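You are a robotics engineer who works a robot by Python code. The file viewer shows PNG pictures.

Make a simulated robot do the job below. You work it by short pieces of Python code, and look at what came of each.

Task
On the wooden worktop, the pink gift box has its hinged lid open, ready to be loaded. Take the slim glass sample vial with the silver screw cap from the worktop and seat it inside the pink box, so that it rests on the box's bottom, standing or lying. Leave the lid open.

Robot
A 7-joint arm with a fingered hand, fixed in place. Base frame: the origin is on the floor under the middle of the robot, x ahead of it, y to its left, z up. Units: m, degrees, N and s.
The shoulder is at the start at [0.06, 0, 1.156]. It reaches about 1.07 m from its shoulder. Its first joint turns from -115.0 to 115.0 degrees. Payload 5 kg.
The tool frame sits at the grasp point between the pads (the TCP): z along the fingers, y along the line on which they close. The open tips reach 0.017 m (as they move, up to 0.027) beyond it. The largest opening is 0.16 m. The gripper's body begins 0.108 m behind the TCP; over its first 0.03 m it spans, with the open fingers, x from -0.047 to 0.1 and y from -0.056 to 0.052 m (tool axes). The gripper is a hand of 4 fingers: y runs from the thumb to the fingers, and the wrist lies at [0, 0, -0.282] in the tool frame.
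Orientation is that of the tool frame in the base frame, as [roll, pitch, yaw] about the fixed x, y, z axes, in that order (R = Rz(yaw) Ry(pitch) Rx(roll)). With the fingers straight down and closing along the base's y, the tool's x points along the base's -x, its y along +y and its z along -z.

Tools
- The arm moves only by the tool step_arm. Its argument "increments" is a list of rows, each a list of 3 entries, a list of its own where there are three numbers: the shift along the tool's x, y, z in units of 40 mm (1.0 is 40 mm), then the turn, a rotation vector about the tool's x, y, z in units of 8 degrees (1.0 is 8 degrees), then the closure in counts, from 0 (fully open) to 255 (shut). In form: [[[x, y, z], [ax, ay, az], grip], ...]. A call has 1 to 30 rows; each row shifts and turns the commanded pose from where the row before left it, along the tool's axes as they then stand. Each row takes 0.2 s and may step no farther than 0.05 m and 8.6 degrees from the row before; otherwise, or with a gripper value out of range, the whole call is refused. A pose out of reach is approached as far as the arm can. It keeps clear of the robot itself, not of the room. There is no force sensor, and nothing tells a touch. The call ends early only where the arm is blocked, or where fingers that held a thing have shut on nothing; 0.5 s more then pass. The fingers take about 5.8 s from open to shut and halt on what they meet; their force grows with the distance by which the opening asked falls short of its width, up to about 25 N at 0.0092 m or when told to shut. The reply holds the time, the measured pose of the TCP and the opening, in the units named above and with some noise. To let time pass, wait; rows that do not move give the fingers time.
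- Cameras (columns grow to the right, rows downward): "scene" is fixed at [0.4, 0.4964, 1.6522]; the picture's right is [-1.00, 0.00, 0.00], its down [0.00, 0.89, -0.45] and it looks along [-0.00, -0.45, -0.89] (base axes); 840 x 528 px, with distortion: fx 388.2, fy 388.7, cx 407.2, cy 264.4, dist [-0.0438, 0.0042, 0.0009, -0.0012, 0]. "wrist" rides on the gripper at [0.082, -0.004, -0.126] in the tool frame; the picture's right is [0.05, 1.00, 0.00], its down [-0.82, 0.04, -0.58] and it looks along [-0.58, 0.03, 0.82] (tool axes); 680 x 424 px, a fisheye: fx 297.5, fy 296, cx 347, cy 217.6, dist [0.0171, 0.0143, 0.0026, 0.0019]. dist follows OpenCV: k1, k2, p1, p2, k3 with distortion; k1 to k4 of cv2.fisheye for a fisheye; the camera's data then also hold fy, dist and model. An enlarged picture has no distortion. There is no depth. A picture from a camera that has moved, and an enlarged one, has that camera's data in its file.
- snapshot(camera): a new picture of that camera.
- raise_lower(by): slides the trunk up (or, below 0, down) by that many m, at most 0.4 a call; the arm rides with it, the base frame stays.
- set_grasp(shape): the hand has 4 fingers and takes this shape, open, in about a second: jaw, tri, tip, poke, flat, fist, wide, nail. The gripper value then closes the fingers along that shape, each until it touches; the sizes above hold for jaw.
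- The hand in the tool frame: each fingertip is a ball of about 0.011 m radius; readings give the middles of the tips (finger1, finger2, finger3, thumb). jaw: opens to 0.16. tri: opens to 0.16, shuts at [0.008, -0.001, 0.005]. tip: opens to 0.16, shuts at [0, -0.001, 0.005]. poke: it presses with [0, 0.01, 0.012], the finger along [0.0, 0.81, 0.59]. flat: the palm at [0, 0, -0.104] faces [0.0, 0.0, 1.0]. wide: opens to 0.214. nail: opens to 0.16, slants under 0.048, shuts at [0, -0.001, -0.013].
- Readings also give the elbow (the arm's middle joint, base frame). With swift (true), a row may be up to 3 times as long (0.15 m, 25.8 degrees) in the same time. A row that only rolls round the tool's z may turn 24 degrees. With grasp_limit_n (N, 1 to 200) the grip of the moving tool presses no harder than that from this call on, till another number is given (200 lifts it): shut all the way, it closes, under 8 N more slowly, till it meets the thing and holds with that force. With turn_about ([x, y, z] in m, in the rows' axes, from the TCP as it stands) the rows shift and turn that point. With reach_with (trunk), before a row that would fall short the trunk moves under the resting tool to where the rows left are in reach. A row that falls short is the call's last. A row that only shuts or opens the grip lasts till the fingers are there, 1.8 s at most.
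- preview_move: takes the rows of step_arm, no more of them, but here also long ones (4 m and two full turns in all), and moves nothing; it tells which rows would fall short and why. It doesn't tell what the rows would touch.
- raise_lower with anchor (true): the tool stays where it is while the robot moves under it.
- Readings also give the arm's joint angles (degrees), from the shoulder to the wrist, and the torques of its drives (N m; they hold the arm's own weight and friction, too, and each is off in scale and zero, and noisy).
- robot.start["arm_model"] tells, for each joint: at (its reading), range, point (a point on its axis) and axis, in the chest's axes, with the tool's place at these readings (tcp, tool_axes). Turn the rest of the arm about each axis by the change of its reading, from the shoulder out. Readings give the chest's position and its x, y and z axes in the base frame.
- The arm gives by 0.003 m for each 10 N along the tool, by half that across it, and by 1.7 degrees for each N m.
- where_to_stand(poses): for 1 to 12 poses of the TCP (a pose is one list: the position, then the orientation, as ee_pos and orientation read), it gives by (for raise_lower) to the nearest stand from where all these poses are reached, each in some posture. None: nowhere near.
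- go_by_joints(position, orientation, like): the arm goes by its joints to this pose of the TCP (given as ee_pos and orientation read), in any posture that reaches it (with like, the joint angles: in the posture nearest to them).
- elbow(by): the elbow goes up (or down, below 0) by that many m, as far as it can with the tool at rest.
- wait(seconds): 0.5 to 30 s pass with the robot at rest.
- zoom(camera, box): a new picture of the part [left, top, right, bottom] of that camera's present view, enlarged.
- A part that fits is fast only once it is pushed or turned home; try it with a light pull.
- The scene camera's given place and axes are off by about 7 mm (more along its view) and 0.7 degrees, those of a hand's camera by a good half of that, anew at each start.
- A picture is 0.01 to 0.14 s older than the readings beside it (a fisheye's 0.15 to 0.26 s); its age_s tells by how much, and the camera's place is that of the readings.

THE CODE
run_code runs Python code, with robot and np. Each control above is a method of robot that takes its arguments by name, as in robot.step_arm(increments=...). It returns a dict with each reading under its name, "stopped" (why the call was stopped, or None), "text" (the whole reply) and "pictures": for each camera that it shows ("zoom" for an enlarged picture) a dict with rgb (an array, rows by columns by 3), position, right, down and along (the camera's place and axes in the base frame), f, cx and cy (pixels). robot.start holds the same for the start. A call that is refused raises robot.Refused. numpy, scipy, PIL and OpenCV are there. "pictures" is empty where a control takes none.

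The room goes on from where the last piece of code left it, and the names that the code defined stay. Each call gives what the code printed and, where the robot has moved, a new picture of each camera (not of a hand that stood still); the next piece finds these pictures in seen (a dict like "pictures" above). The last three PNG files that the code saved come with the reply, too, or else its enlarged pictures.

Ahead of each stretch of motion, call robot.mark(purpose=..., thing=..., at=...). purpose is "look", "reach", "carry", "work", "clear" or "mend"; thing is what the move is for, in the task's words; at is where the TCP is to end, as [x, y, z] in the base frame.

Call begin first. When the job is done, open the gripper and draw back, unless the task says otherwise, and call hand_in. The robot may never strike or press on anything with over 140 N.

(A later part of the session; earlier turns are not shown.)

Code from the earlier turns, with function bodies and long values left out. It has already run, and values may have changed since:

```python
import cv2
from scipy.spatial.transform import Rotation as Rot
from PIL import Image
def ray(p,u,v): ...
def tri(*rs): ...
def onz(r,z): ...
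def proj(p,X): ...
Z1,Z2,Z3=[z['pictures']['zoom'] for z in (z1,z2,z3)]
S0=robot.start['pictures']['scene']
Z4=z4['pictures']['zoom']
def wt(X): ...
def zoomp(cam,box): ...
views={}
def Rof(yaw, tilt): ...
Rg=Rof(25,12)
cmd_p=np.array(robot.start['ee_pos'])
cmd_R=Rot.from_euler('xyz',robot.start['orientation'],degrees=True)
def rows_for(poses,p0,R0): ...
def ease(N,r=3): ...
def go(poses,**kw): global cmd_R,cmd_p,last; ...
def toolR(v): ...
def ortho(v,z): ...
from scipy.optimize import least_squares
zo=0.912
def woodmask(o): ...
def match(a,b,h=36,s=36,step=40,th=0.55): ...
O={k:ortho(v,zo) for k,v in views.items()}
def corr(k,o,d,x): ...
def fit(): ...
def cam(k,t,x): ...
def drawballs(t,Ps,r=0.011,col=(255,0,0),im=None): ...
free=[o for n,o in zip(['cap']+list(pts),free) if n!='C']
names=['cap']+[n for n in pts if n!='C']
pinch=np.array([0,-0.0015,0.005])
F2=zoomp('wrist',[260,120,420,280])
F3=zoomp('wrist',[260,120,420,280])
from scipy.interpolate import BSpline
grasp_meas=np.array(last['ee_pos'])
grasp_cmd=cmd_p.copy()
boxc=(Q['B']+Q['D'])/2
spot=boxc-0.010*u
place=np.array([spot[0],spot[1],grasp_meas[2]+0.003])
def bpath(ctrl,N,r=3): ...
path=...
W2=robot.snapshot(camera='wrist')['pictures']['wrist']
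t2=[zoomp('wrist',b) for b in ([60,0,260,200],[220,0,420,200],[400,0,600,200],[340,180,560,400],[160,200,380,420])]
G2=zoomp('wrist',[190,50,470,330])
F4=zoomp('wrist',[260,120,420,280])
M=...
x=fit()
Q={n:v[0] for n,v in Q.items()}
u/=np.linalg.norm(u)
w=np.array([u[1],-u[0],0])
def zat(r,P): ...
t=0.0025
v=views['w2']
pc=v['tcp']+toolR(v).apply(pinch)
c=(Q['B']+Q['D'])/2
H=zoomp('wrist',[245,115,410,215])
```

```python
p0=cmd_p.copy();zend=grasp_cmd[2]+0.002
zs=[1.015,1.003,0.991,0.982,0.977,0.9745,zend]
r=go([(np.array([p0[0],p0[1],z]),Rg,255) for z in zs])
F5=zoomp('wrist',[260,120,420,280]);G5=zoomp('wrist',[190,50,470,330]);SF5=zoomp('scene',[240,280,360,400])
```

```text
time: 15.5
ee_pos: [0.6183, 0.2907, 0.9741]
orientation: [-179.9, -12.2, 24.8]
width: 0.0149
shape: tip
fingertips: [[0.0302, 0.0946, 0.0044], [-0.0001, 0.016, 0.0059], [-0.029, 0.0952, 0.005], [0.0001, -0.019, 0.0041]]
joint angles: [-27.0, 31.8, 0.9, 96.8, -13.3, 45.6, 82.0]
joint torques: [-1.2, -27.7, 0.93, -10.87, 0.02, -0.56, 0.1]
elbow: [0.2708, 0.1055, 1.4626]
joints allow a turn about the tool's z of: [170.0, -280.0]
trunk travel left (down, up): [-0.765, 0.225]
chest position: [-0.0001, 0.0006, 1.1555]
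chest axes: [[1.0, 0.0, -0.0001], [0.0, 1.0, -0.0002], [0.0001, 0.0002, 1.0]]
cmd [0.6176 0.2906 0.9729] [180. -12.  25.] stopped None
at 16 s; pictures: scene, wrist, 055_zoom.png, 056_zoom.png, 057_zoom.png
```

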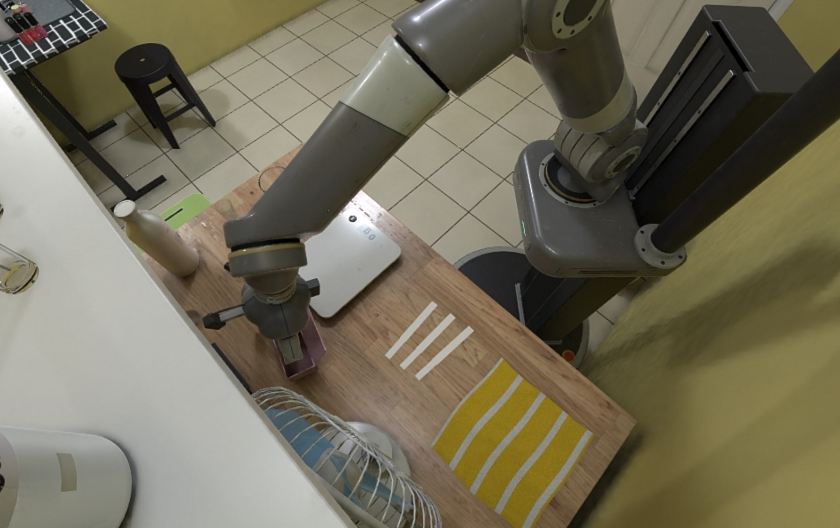

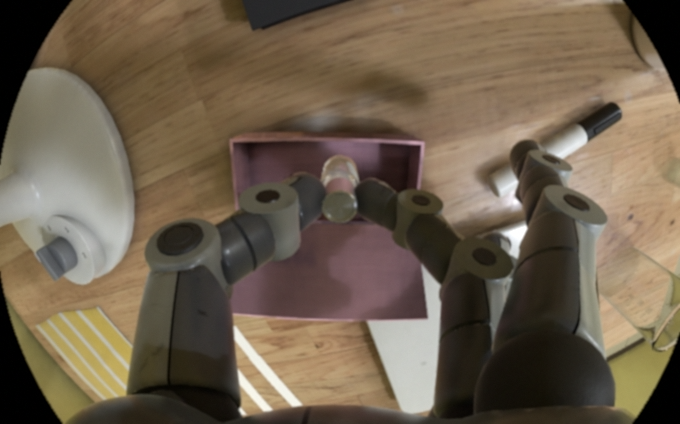

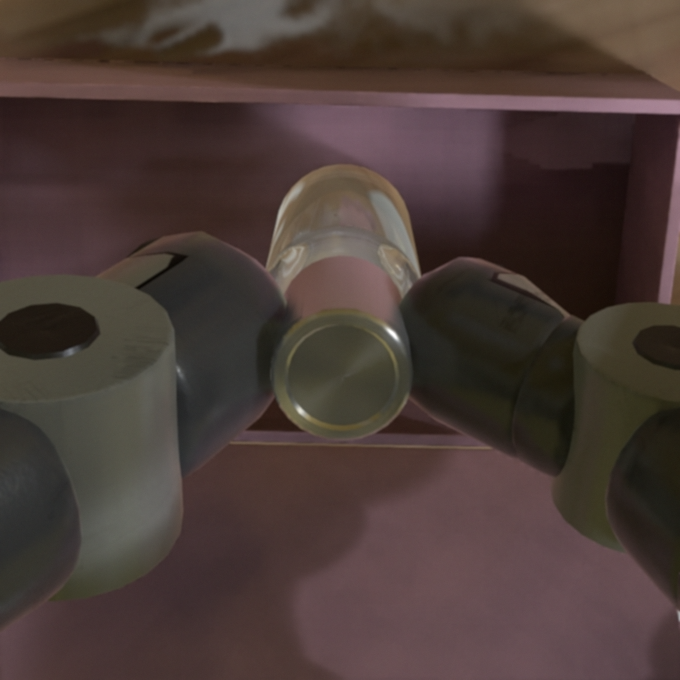

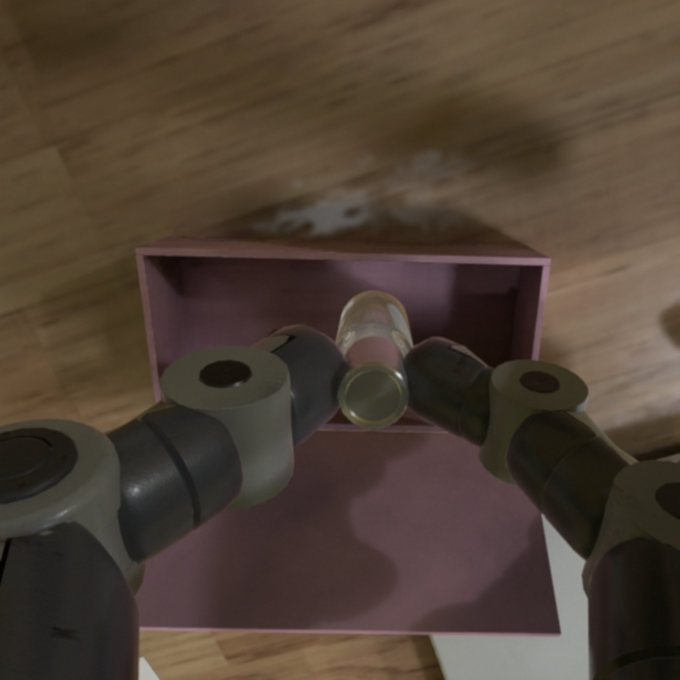

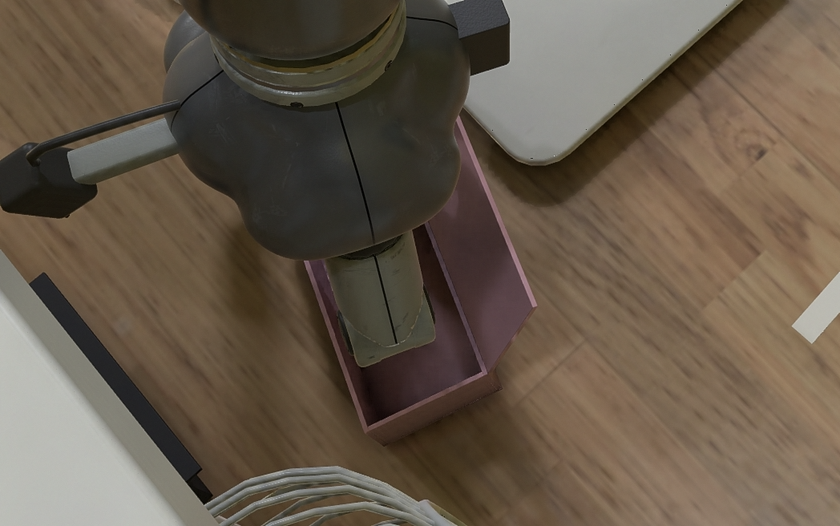

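```python
def shift(a,b,box):
    l,t,r_,b_=box
    A=cv2.GaussianBlur(a['rgb'].astype(np.float32).mean(-1),(0,0),1)[t:b_,l:r_];Bm=cv2.GaussianBlur(b['rgb'].astype(np.float32).mean(-1),(0,0),1)[t:b_,l:r_]
    return cv2.findTransformECC(A.copy(),Bm.copy(),np.eye(2,3,dtype=np.float32),cv2.MOTION_TRANSLATION)[1][:,2]
print('cap',shift(F4,F5,(285,320,400,425)),'thumb',shift(F4,F5,(0,295,110,370)),'finger',shift(F4,F5,(625,315,680,375)))
print(F3['position'],F5['position'])
# height of the worktop under the camera, from wood-grain scale, at the pick and now
def pnp(tiles,k):
    v=dict(tiles=[cam(k,t,x) for t in tiles]);O['tmp']=ortho(v,zo);m=match('s','tmp',step=20,s=20)
    Pa=np.array([q[2] for q in m]);Pb=np.array([q[3] for q in m])
    o,d=corr('s',S0['position'],Pa-S0['position'],x);Pw=o+d*((x[12]-o[2])/d[:,2:3])
    oc=v['tiles'][0]['position'];D=Pb-oc
    def f(y):
        d=Rot.from_rotvec(y[3:]).apply(D);o=oc+y[:3];return np.r_[(o+d*((x[12]-o[2])/d[:,2:3])-Pw)[:,:2].ravel()/0.0004,y[3:]/0.004]
    s=least_squares(f,np.zeros(6),loss='soft_l1',x_scale=0.001);return len(m),oc+s.x[:3],s.x
print('pick',pnp([F3],'w1'))
t3=[zoomp('wrist',b) for b in ([110,10,310,210],[250,0,450,200],[400,0,600,200])]
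print('now',pnp(t3+[G5],'w2'))
for nm,b in (('a',[220,120,290,190]),('b',[375,120,445,190])):
    H=zoomp('wrist',b);globals()['H'+nm]=H
    Image.fromarray(np.clip(H['rgb'].astype(float)*1.8,0,255).astype(np.uint8)).save(nm+'.png')
H=zoomp('wrist',[305,130,375,200]);Image.fromarray(np.clip(H['rgb'].astype(float)*1.8,0,255).astype(np.uint8)).save('c.png')
```

```text
cap [-0.3847 -0.4862] thumb [-0.29    0.0943] finger [0.2138 0.1981]
[ 0.6134 -0.0236  1.1108] [0.665  0.3177 1.115 ]
Traceback (most recent call last):
  File "code16", line 16, in <module>
    print('pick',pnp([F3],'w1'))
                 ~~~^^^^^^^^^^^
  File "code16", line 11, in pnp
    o,d=corr('s',S0['position'],Pa-S0['position'],x);Pw=o+d*((x[12]-o[2])/d[:,2:3])
                                ~~^~~~~~~~~~~~~~~
ValueError: operands could not be broadcast together with shapes (0,) (3,)
at 16 s; pictures: none, as the robot has not moved
```

```python
t3=[zoomp('wrist',b) for b in ([110,10,310,210],[250,0,450,200],[400,0,600,200])]
print('now',[t['position'] for t in t3+[F5,G5]]);print('above',[t['position'] for t in t2+[F4,G2,W2]]);print('pick',F2['position'],F3['position'])
try: print('now',pnp(t3+[G5],'w2'))
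except Exception as e: print(e)
for nm,b in (('a',[220,120,290,190]),('b',[375,120,445,190])):
    H=zoomp('wrist',b);globals()['H'+nm]=H
    Image.fromarray(np.clip(H['rgb'].astype(float)*1.8,0,255).astype(np.uint8)).save(nm+'.png')
H=zoomp('wrist',[305,130,375,200]);Image.fromarray(np.clip(H['rgb'].astype(float)*1.8,0,255).astype(np.uint8)).save('c.png')
```

```text
now [array([0.665 , 0.3177, 1.115 ]), array([0.665 , 0.3177, 1.115 ]), array([0.665 , 0.3177, 1.115 ]), array([0.665 , 0.3177, 1.115 ]), array([0.665 , 0.3177, 1.115 ])]
above [array([0.6646, 0.3145, 1.1643]), array([0.6646, 0.3145, 1.1643]), array([0.6646, 0.3145, 1.1643]), array([0.6646, 0.3145, 1.1643]), array([0.6646, 0.3145, 1.1643]), array([0.6646, 0.3145, 1.1643]), array([0.6646, 0.3145, 1.1643]), array([0.6646, 0.3145, 1.1643])]
pick [ 0.6119 -0.0241  1.1122] [ 0.6134 -0.0236  1.1108]
now (120, array([0.6628, 0.313 , 1.1124]), array([-0.0004, -0.0002, -0.0026,  0.    , -0.0019, -0.0026]))
at 16 s; pictures: a.png, b.png, c.png
```

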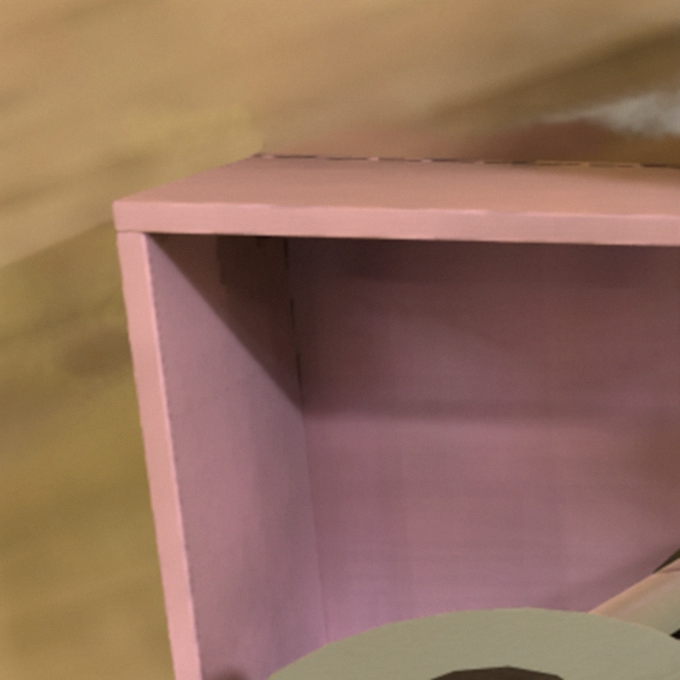

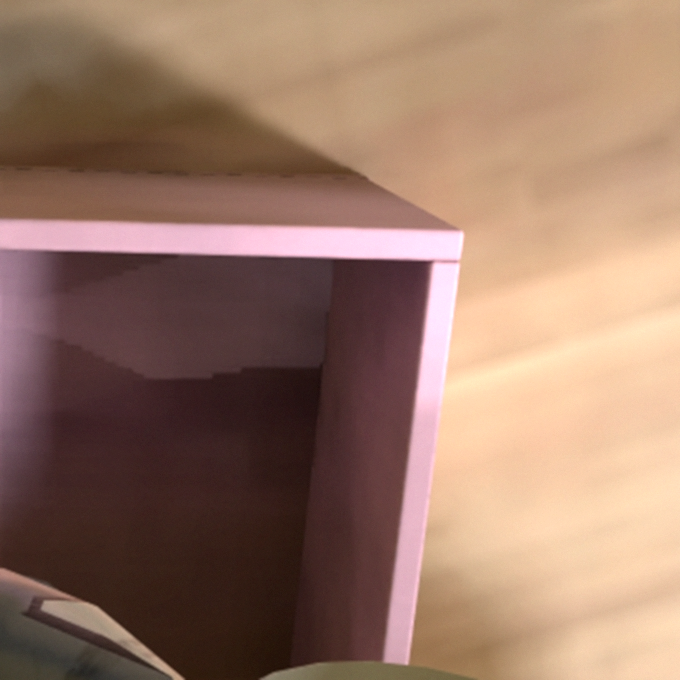

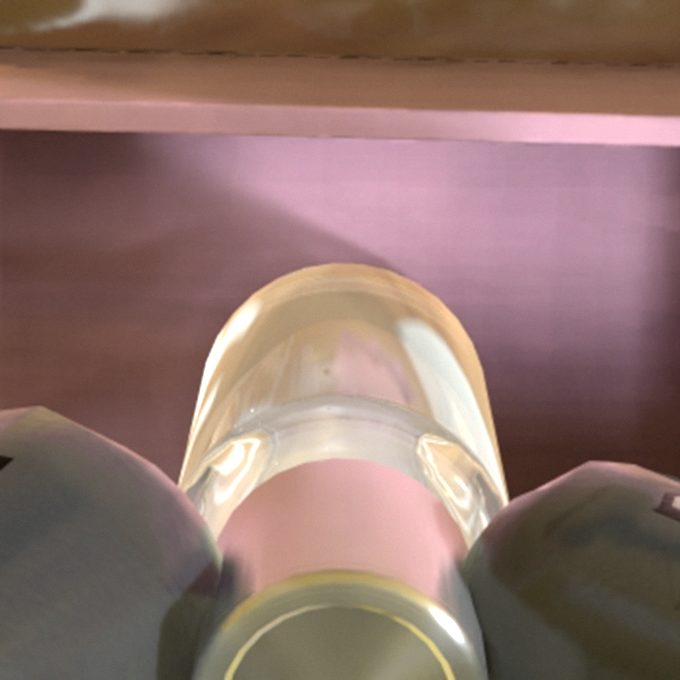

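```python
a_,b_=cam('w2',Ha,x),cam('w2',Hb,x);zc=a_['position'][2]
def span(pa,pb): return abs((onz(ray(a_,*pa),zc-1)-onz(ray(b_,*pb),zc-1))@u)
hb=1.1124-x[12];Lo=span((257,154),(366,177))*hb;ht=Lo/span((113,202),(464,231));Li=span((147,234),(431,262))*ht
print(Lo,Li,'rim',hb-ht,'floor',hb-Li/span((303,420),(319,420)),hb-Li/span((327,630),(292,650)))
am=robot.start['arm_model']
def fk(q):
    p=np.array(am['tcp'])
    for i in range(6,-1,-1):
        P=np.array(am['point'][i]);p=P+Rot.from_rotvec(np.array(am['axis'][i])*np.radians(q[i]-am['at'][i])).apply(p-P)
    return p+[0,0,1.1551]
for q in ([5.4,18.8,-4.6,118.3,4.4,39.5,33.7],[5.3,19.0,-4.5,118.2,4.4,39.4,33.9],[-28.1,28.0,-0.6,94.8,-14.1,52.5,79.0],last['joint angles']): print(fk(q))
```

```text
0.11663345206345935 0.1126860792889522 rim 0.029327800515202618 floor 0.001817110760313434 0.0013831955157217468
[ 0.5645 -0.0514  0.9723]
[ 0.5654 -0.0499  0.9712]
[0.6171 0.2892 1.0232]
[0.6178 0.2903 0.9735]
at 16 s; pictures: none, as the robot has not moved
```

```python
p1=cmd_p+[0,0,-0.0008]
away=np.array([0.595,0.215,1.10])
robot.mark(purpose='clear',thing='glass sample vial in the pink gift box',at=away.tolist())
r=go([(p1,Rg,255),(p1,Rg,185)])
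F6=zoomp('wrist',[260,120,420,280])
```

```text
time: 17.3
ee_pos: [0.6182, 0.2887, 0.9742]
orientation: [-179.9, -12.2, 24.8]
width: 0.0447
shape: tip
fingertips: [[0.0303, 0.1238, -0.0131], [-0.0006, 0.0318, 0.0057], [-0.0303, 0.1237, -0.0137], [-0.0002, -0.0346, 0.0039]]
joint angles: [-26.9, 31.8, 0.9, 96.9, -13.3, 45.4, 81.9]
joint torques: [-0.31, -26.87, 1.19, -11.02, 0.01, -0.5, 0.11]
elbow: [0.2708, 0.1089, 1.4655]
joints allow a turn about the tool's z of: [170.0, -280.0]
trunk travel left (down, up): [-0.765, 0.225]
chest position: [-0.0001, 0.0006, 1.1555]
chest axes: [[1.0, 0.0, -0.0001], [0.0, 1.0, -0.0002], [0.0001, 0.0002, 1.0]]
cmd [0.6176 0.2906 0.9721] [180. -12.  25.] stopped None
at 17 s; pictures: scene, wrist, 066_zoom.png
```

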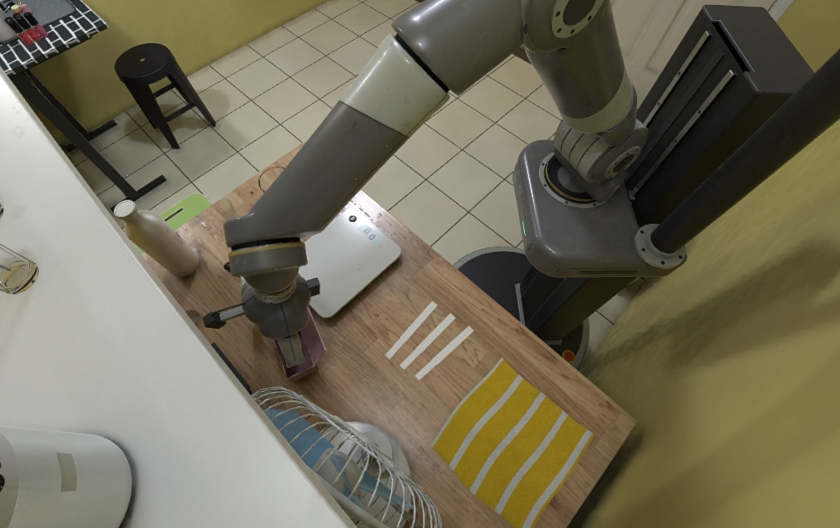

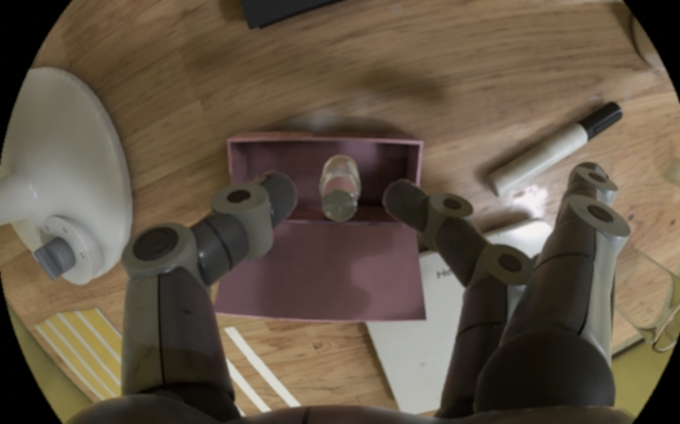

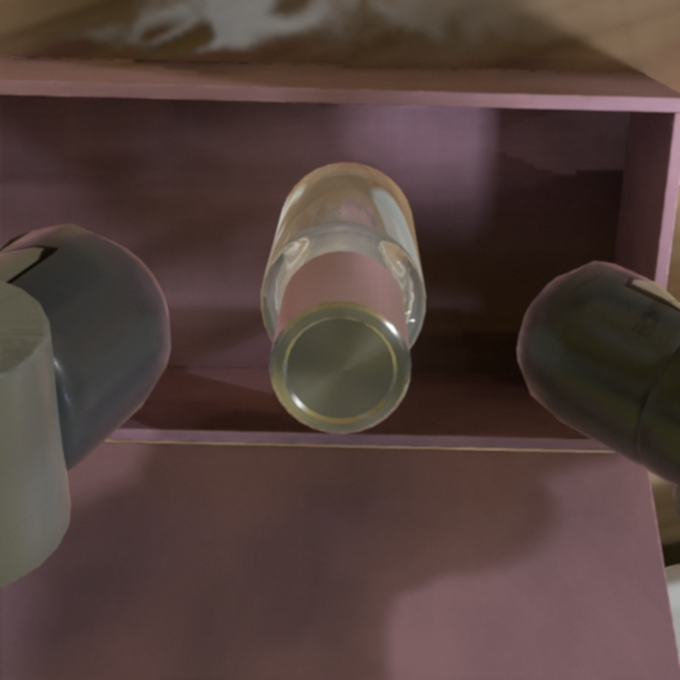

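```python
away=np.array([0.59,0.19,1.11])
robot.mark(purpose='clear',thing='glass sample vial in the pink gift box',at=away.tolist())
path=bpath([cmd_p,cmd_p+[0,0,0.05],cmd_p+[0,-0.003,0.09],[0.607,0.25,1.085],away],10)
r=go([(p,Rg,185-8.5*(i+1)) for i,p in enumerate(path)])
E1=zoomp('scene',[100,120,640,528]);E2=zoomp('scene',[240,280,360,400]);E3=zoomp('wrist',[160,50,330,220])
```

```text
time: 19.7
ee_pos: [0.5901, 0.187, 1.1116]
orientation: [-179.8, -12.4, 24.9]
width: 0.0944
shape: tip
fingertips: [[0.0304, 0.1226, -0.0129], [0.0002, 0.0585, 0.0065], [-0.0307, 0.123, -0.013], [-0.0002, -0.0609, 0.0041]]
joint angles: [-19.6, 14.0, -1.0, 101.9, -14.1, 60.7, 66.2]
joint torques: [-1.38, -20.56, 0.72, -12.49, -0.09, -0.39, 0.13]
elbow: [0.1843, 0.0449, 1.5211]
joints allow a turn about the tool's z of: [110.0, -250.0]
trunk travel left (down, up): [-0.765, 0.225]
chest position: [-0.0002, 0.0004, 1.1555]
chest axes: [[1.0, 0.0, 0.0], [0.0, 1.0, 0.0], [0.0, 0.0, 1.0]]
cmd [0.59 0.19 1.11] [180. -12.  25.] stopped None
at 20 s; pictures: scene, wrist, 069_zoom.png, 070_zoom.png, 071_zoom.png
```

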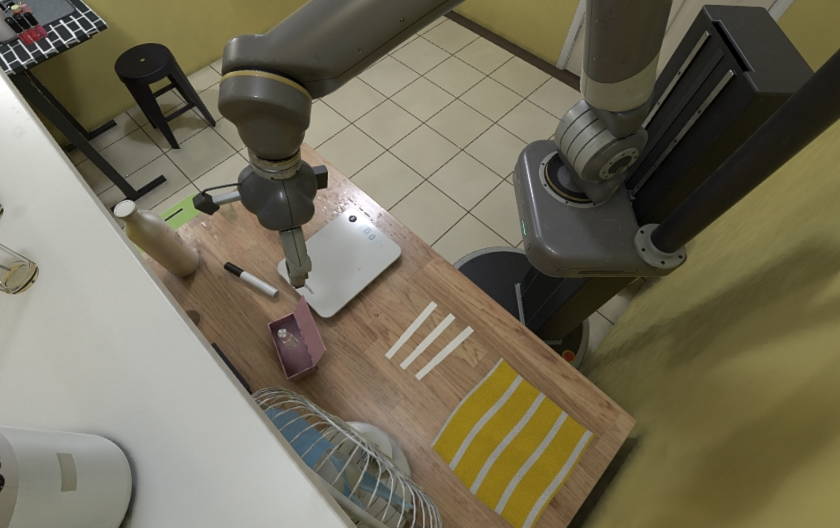

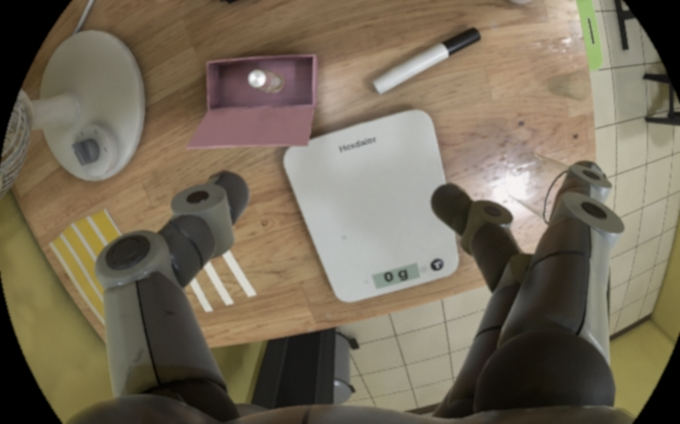

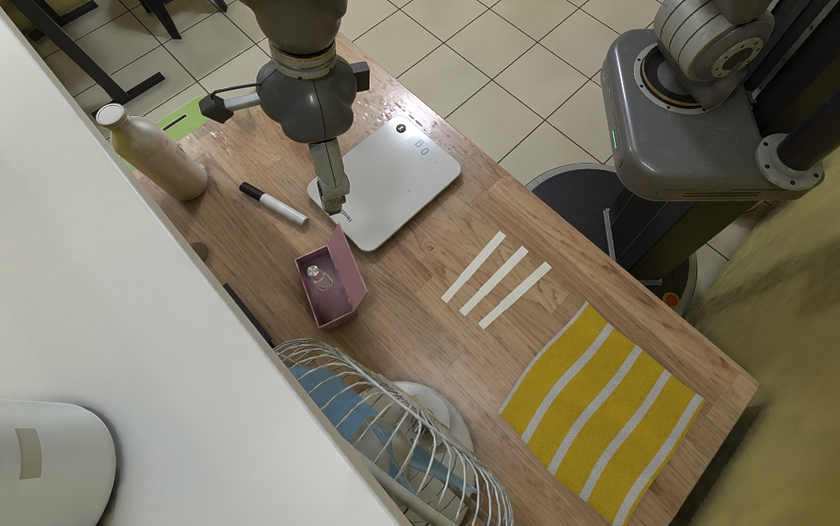

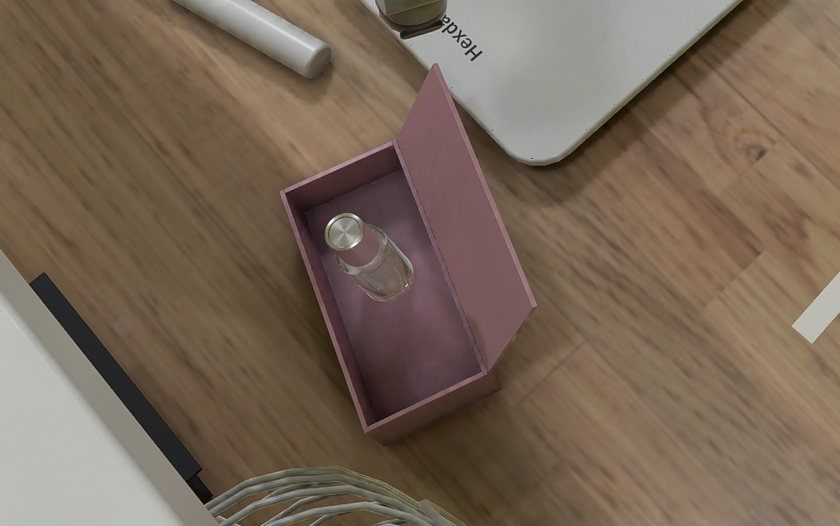

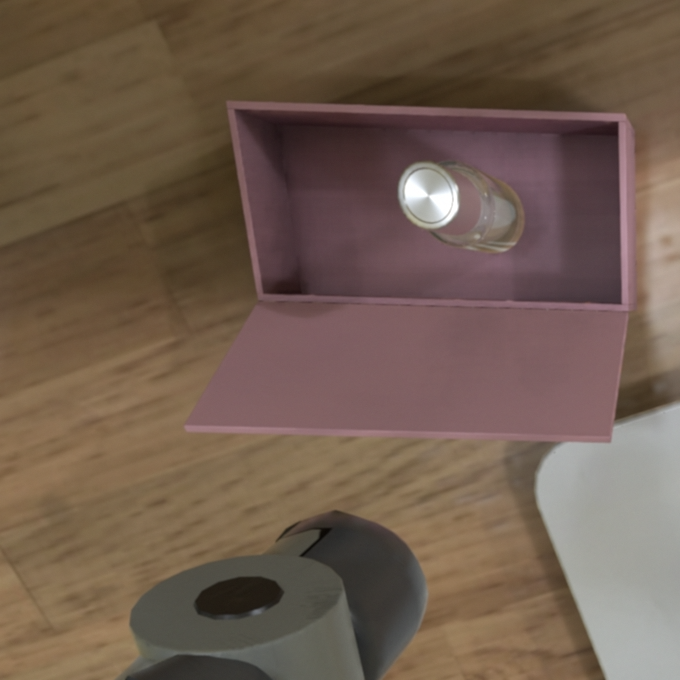

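Request:
hand_in()

```text
Handed in.
```

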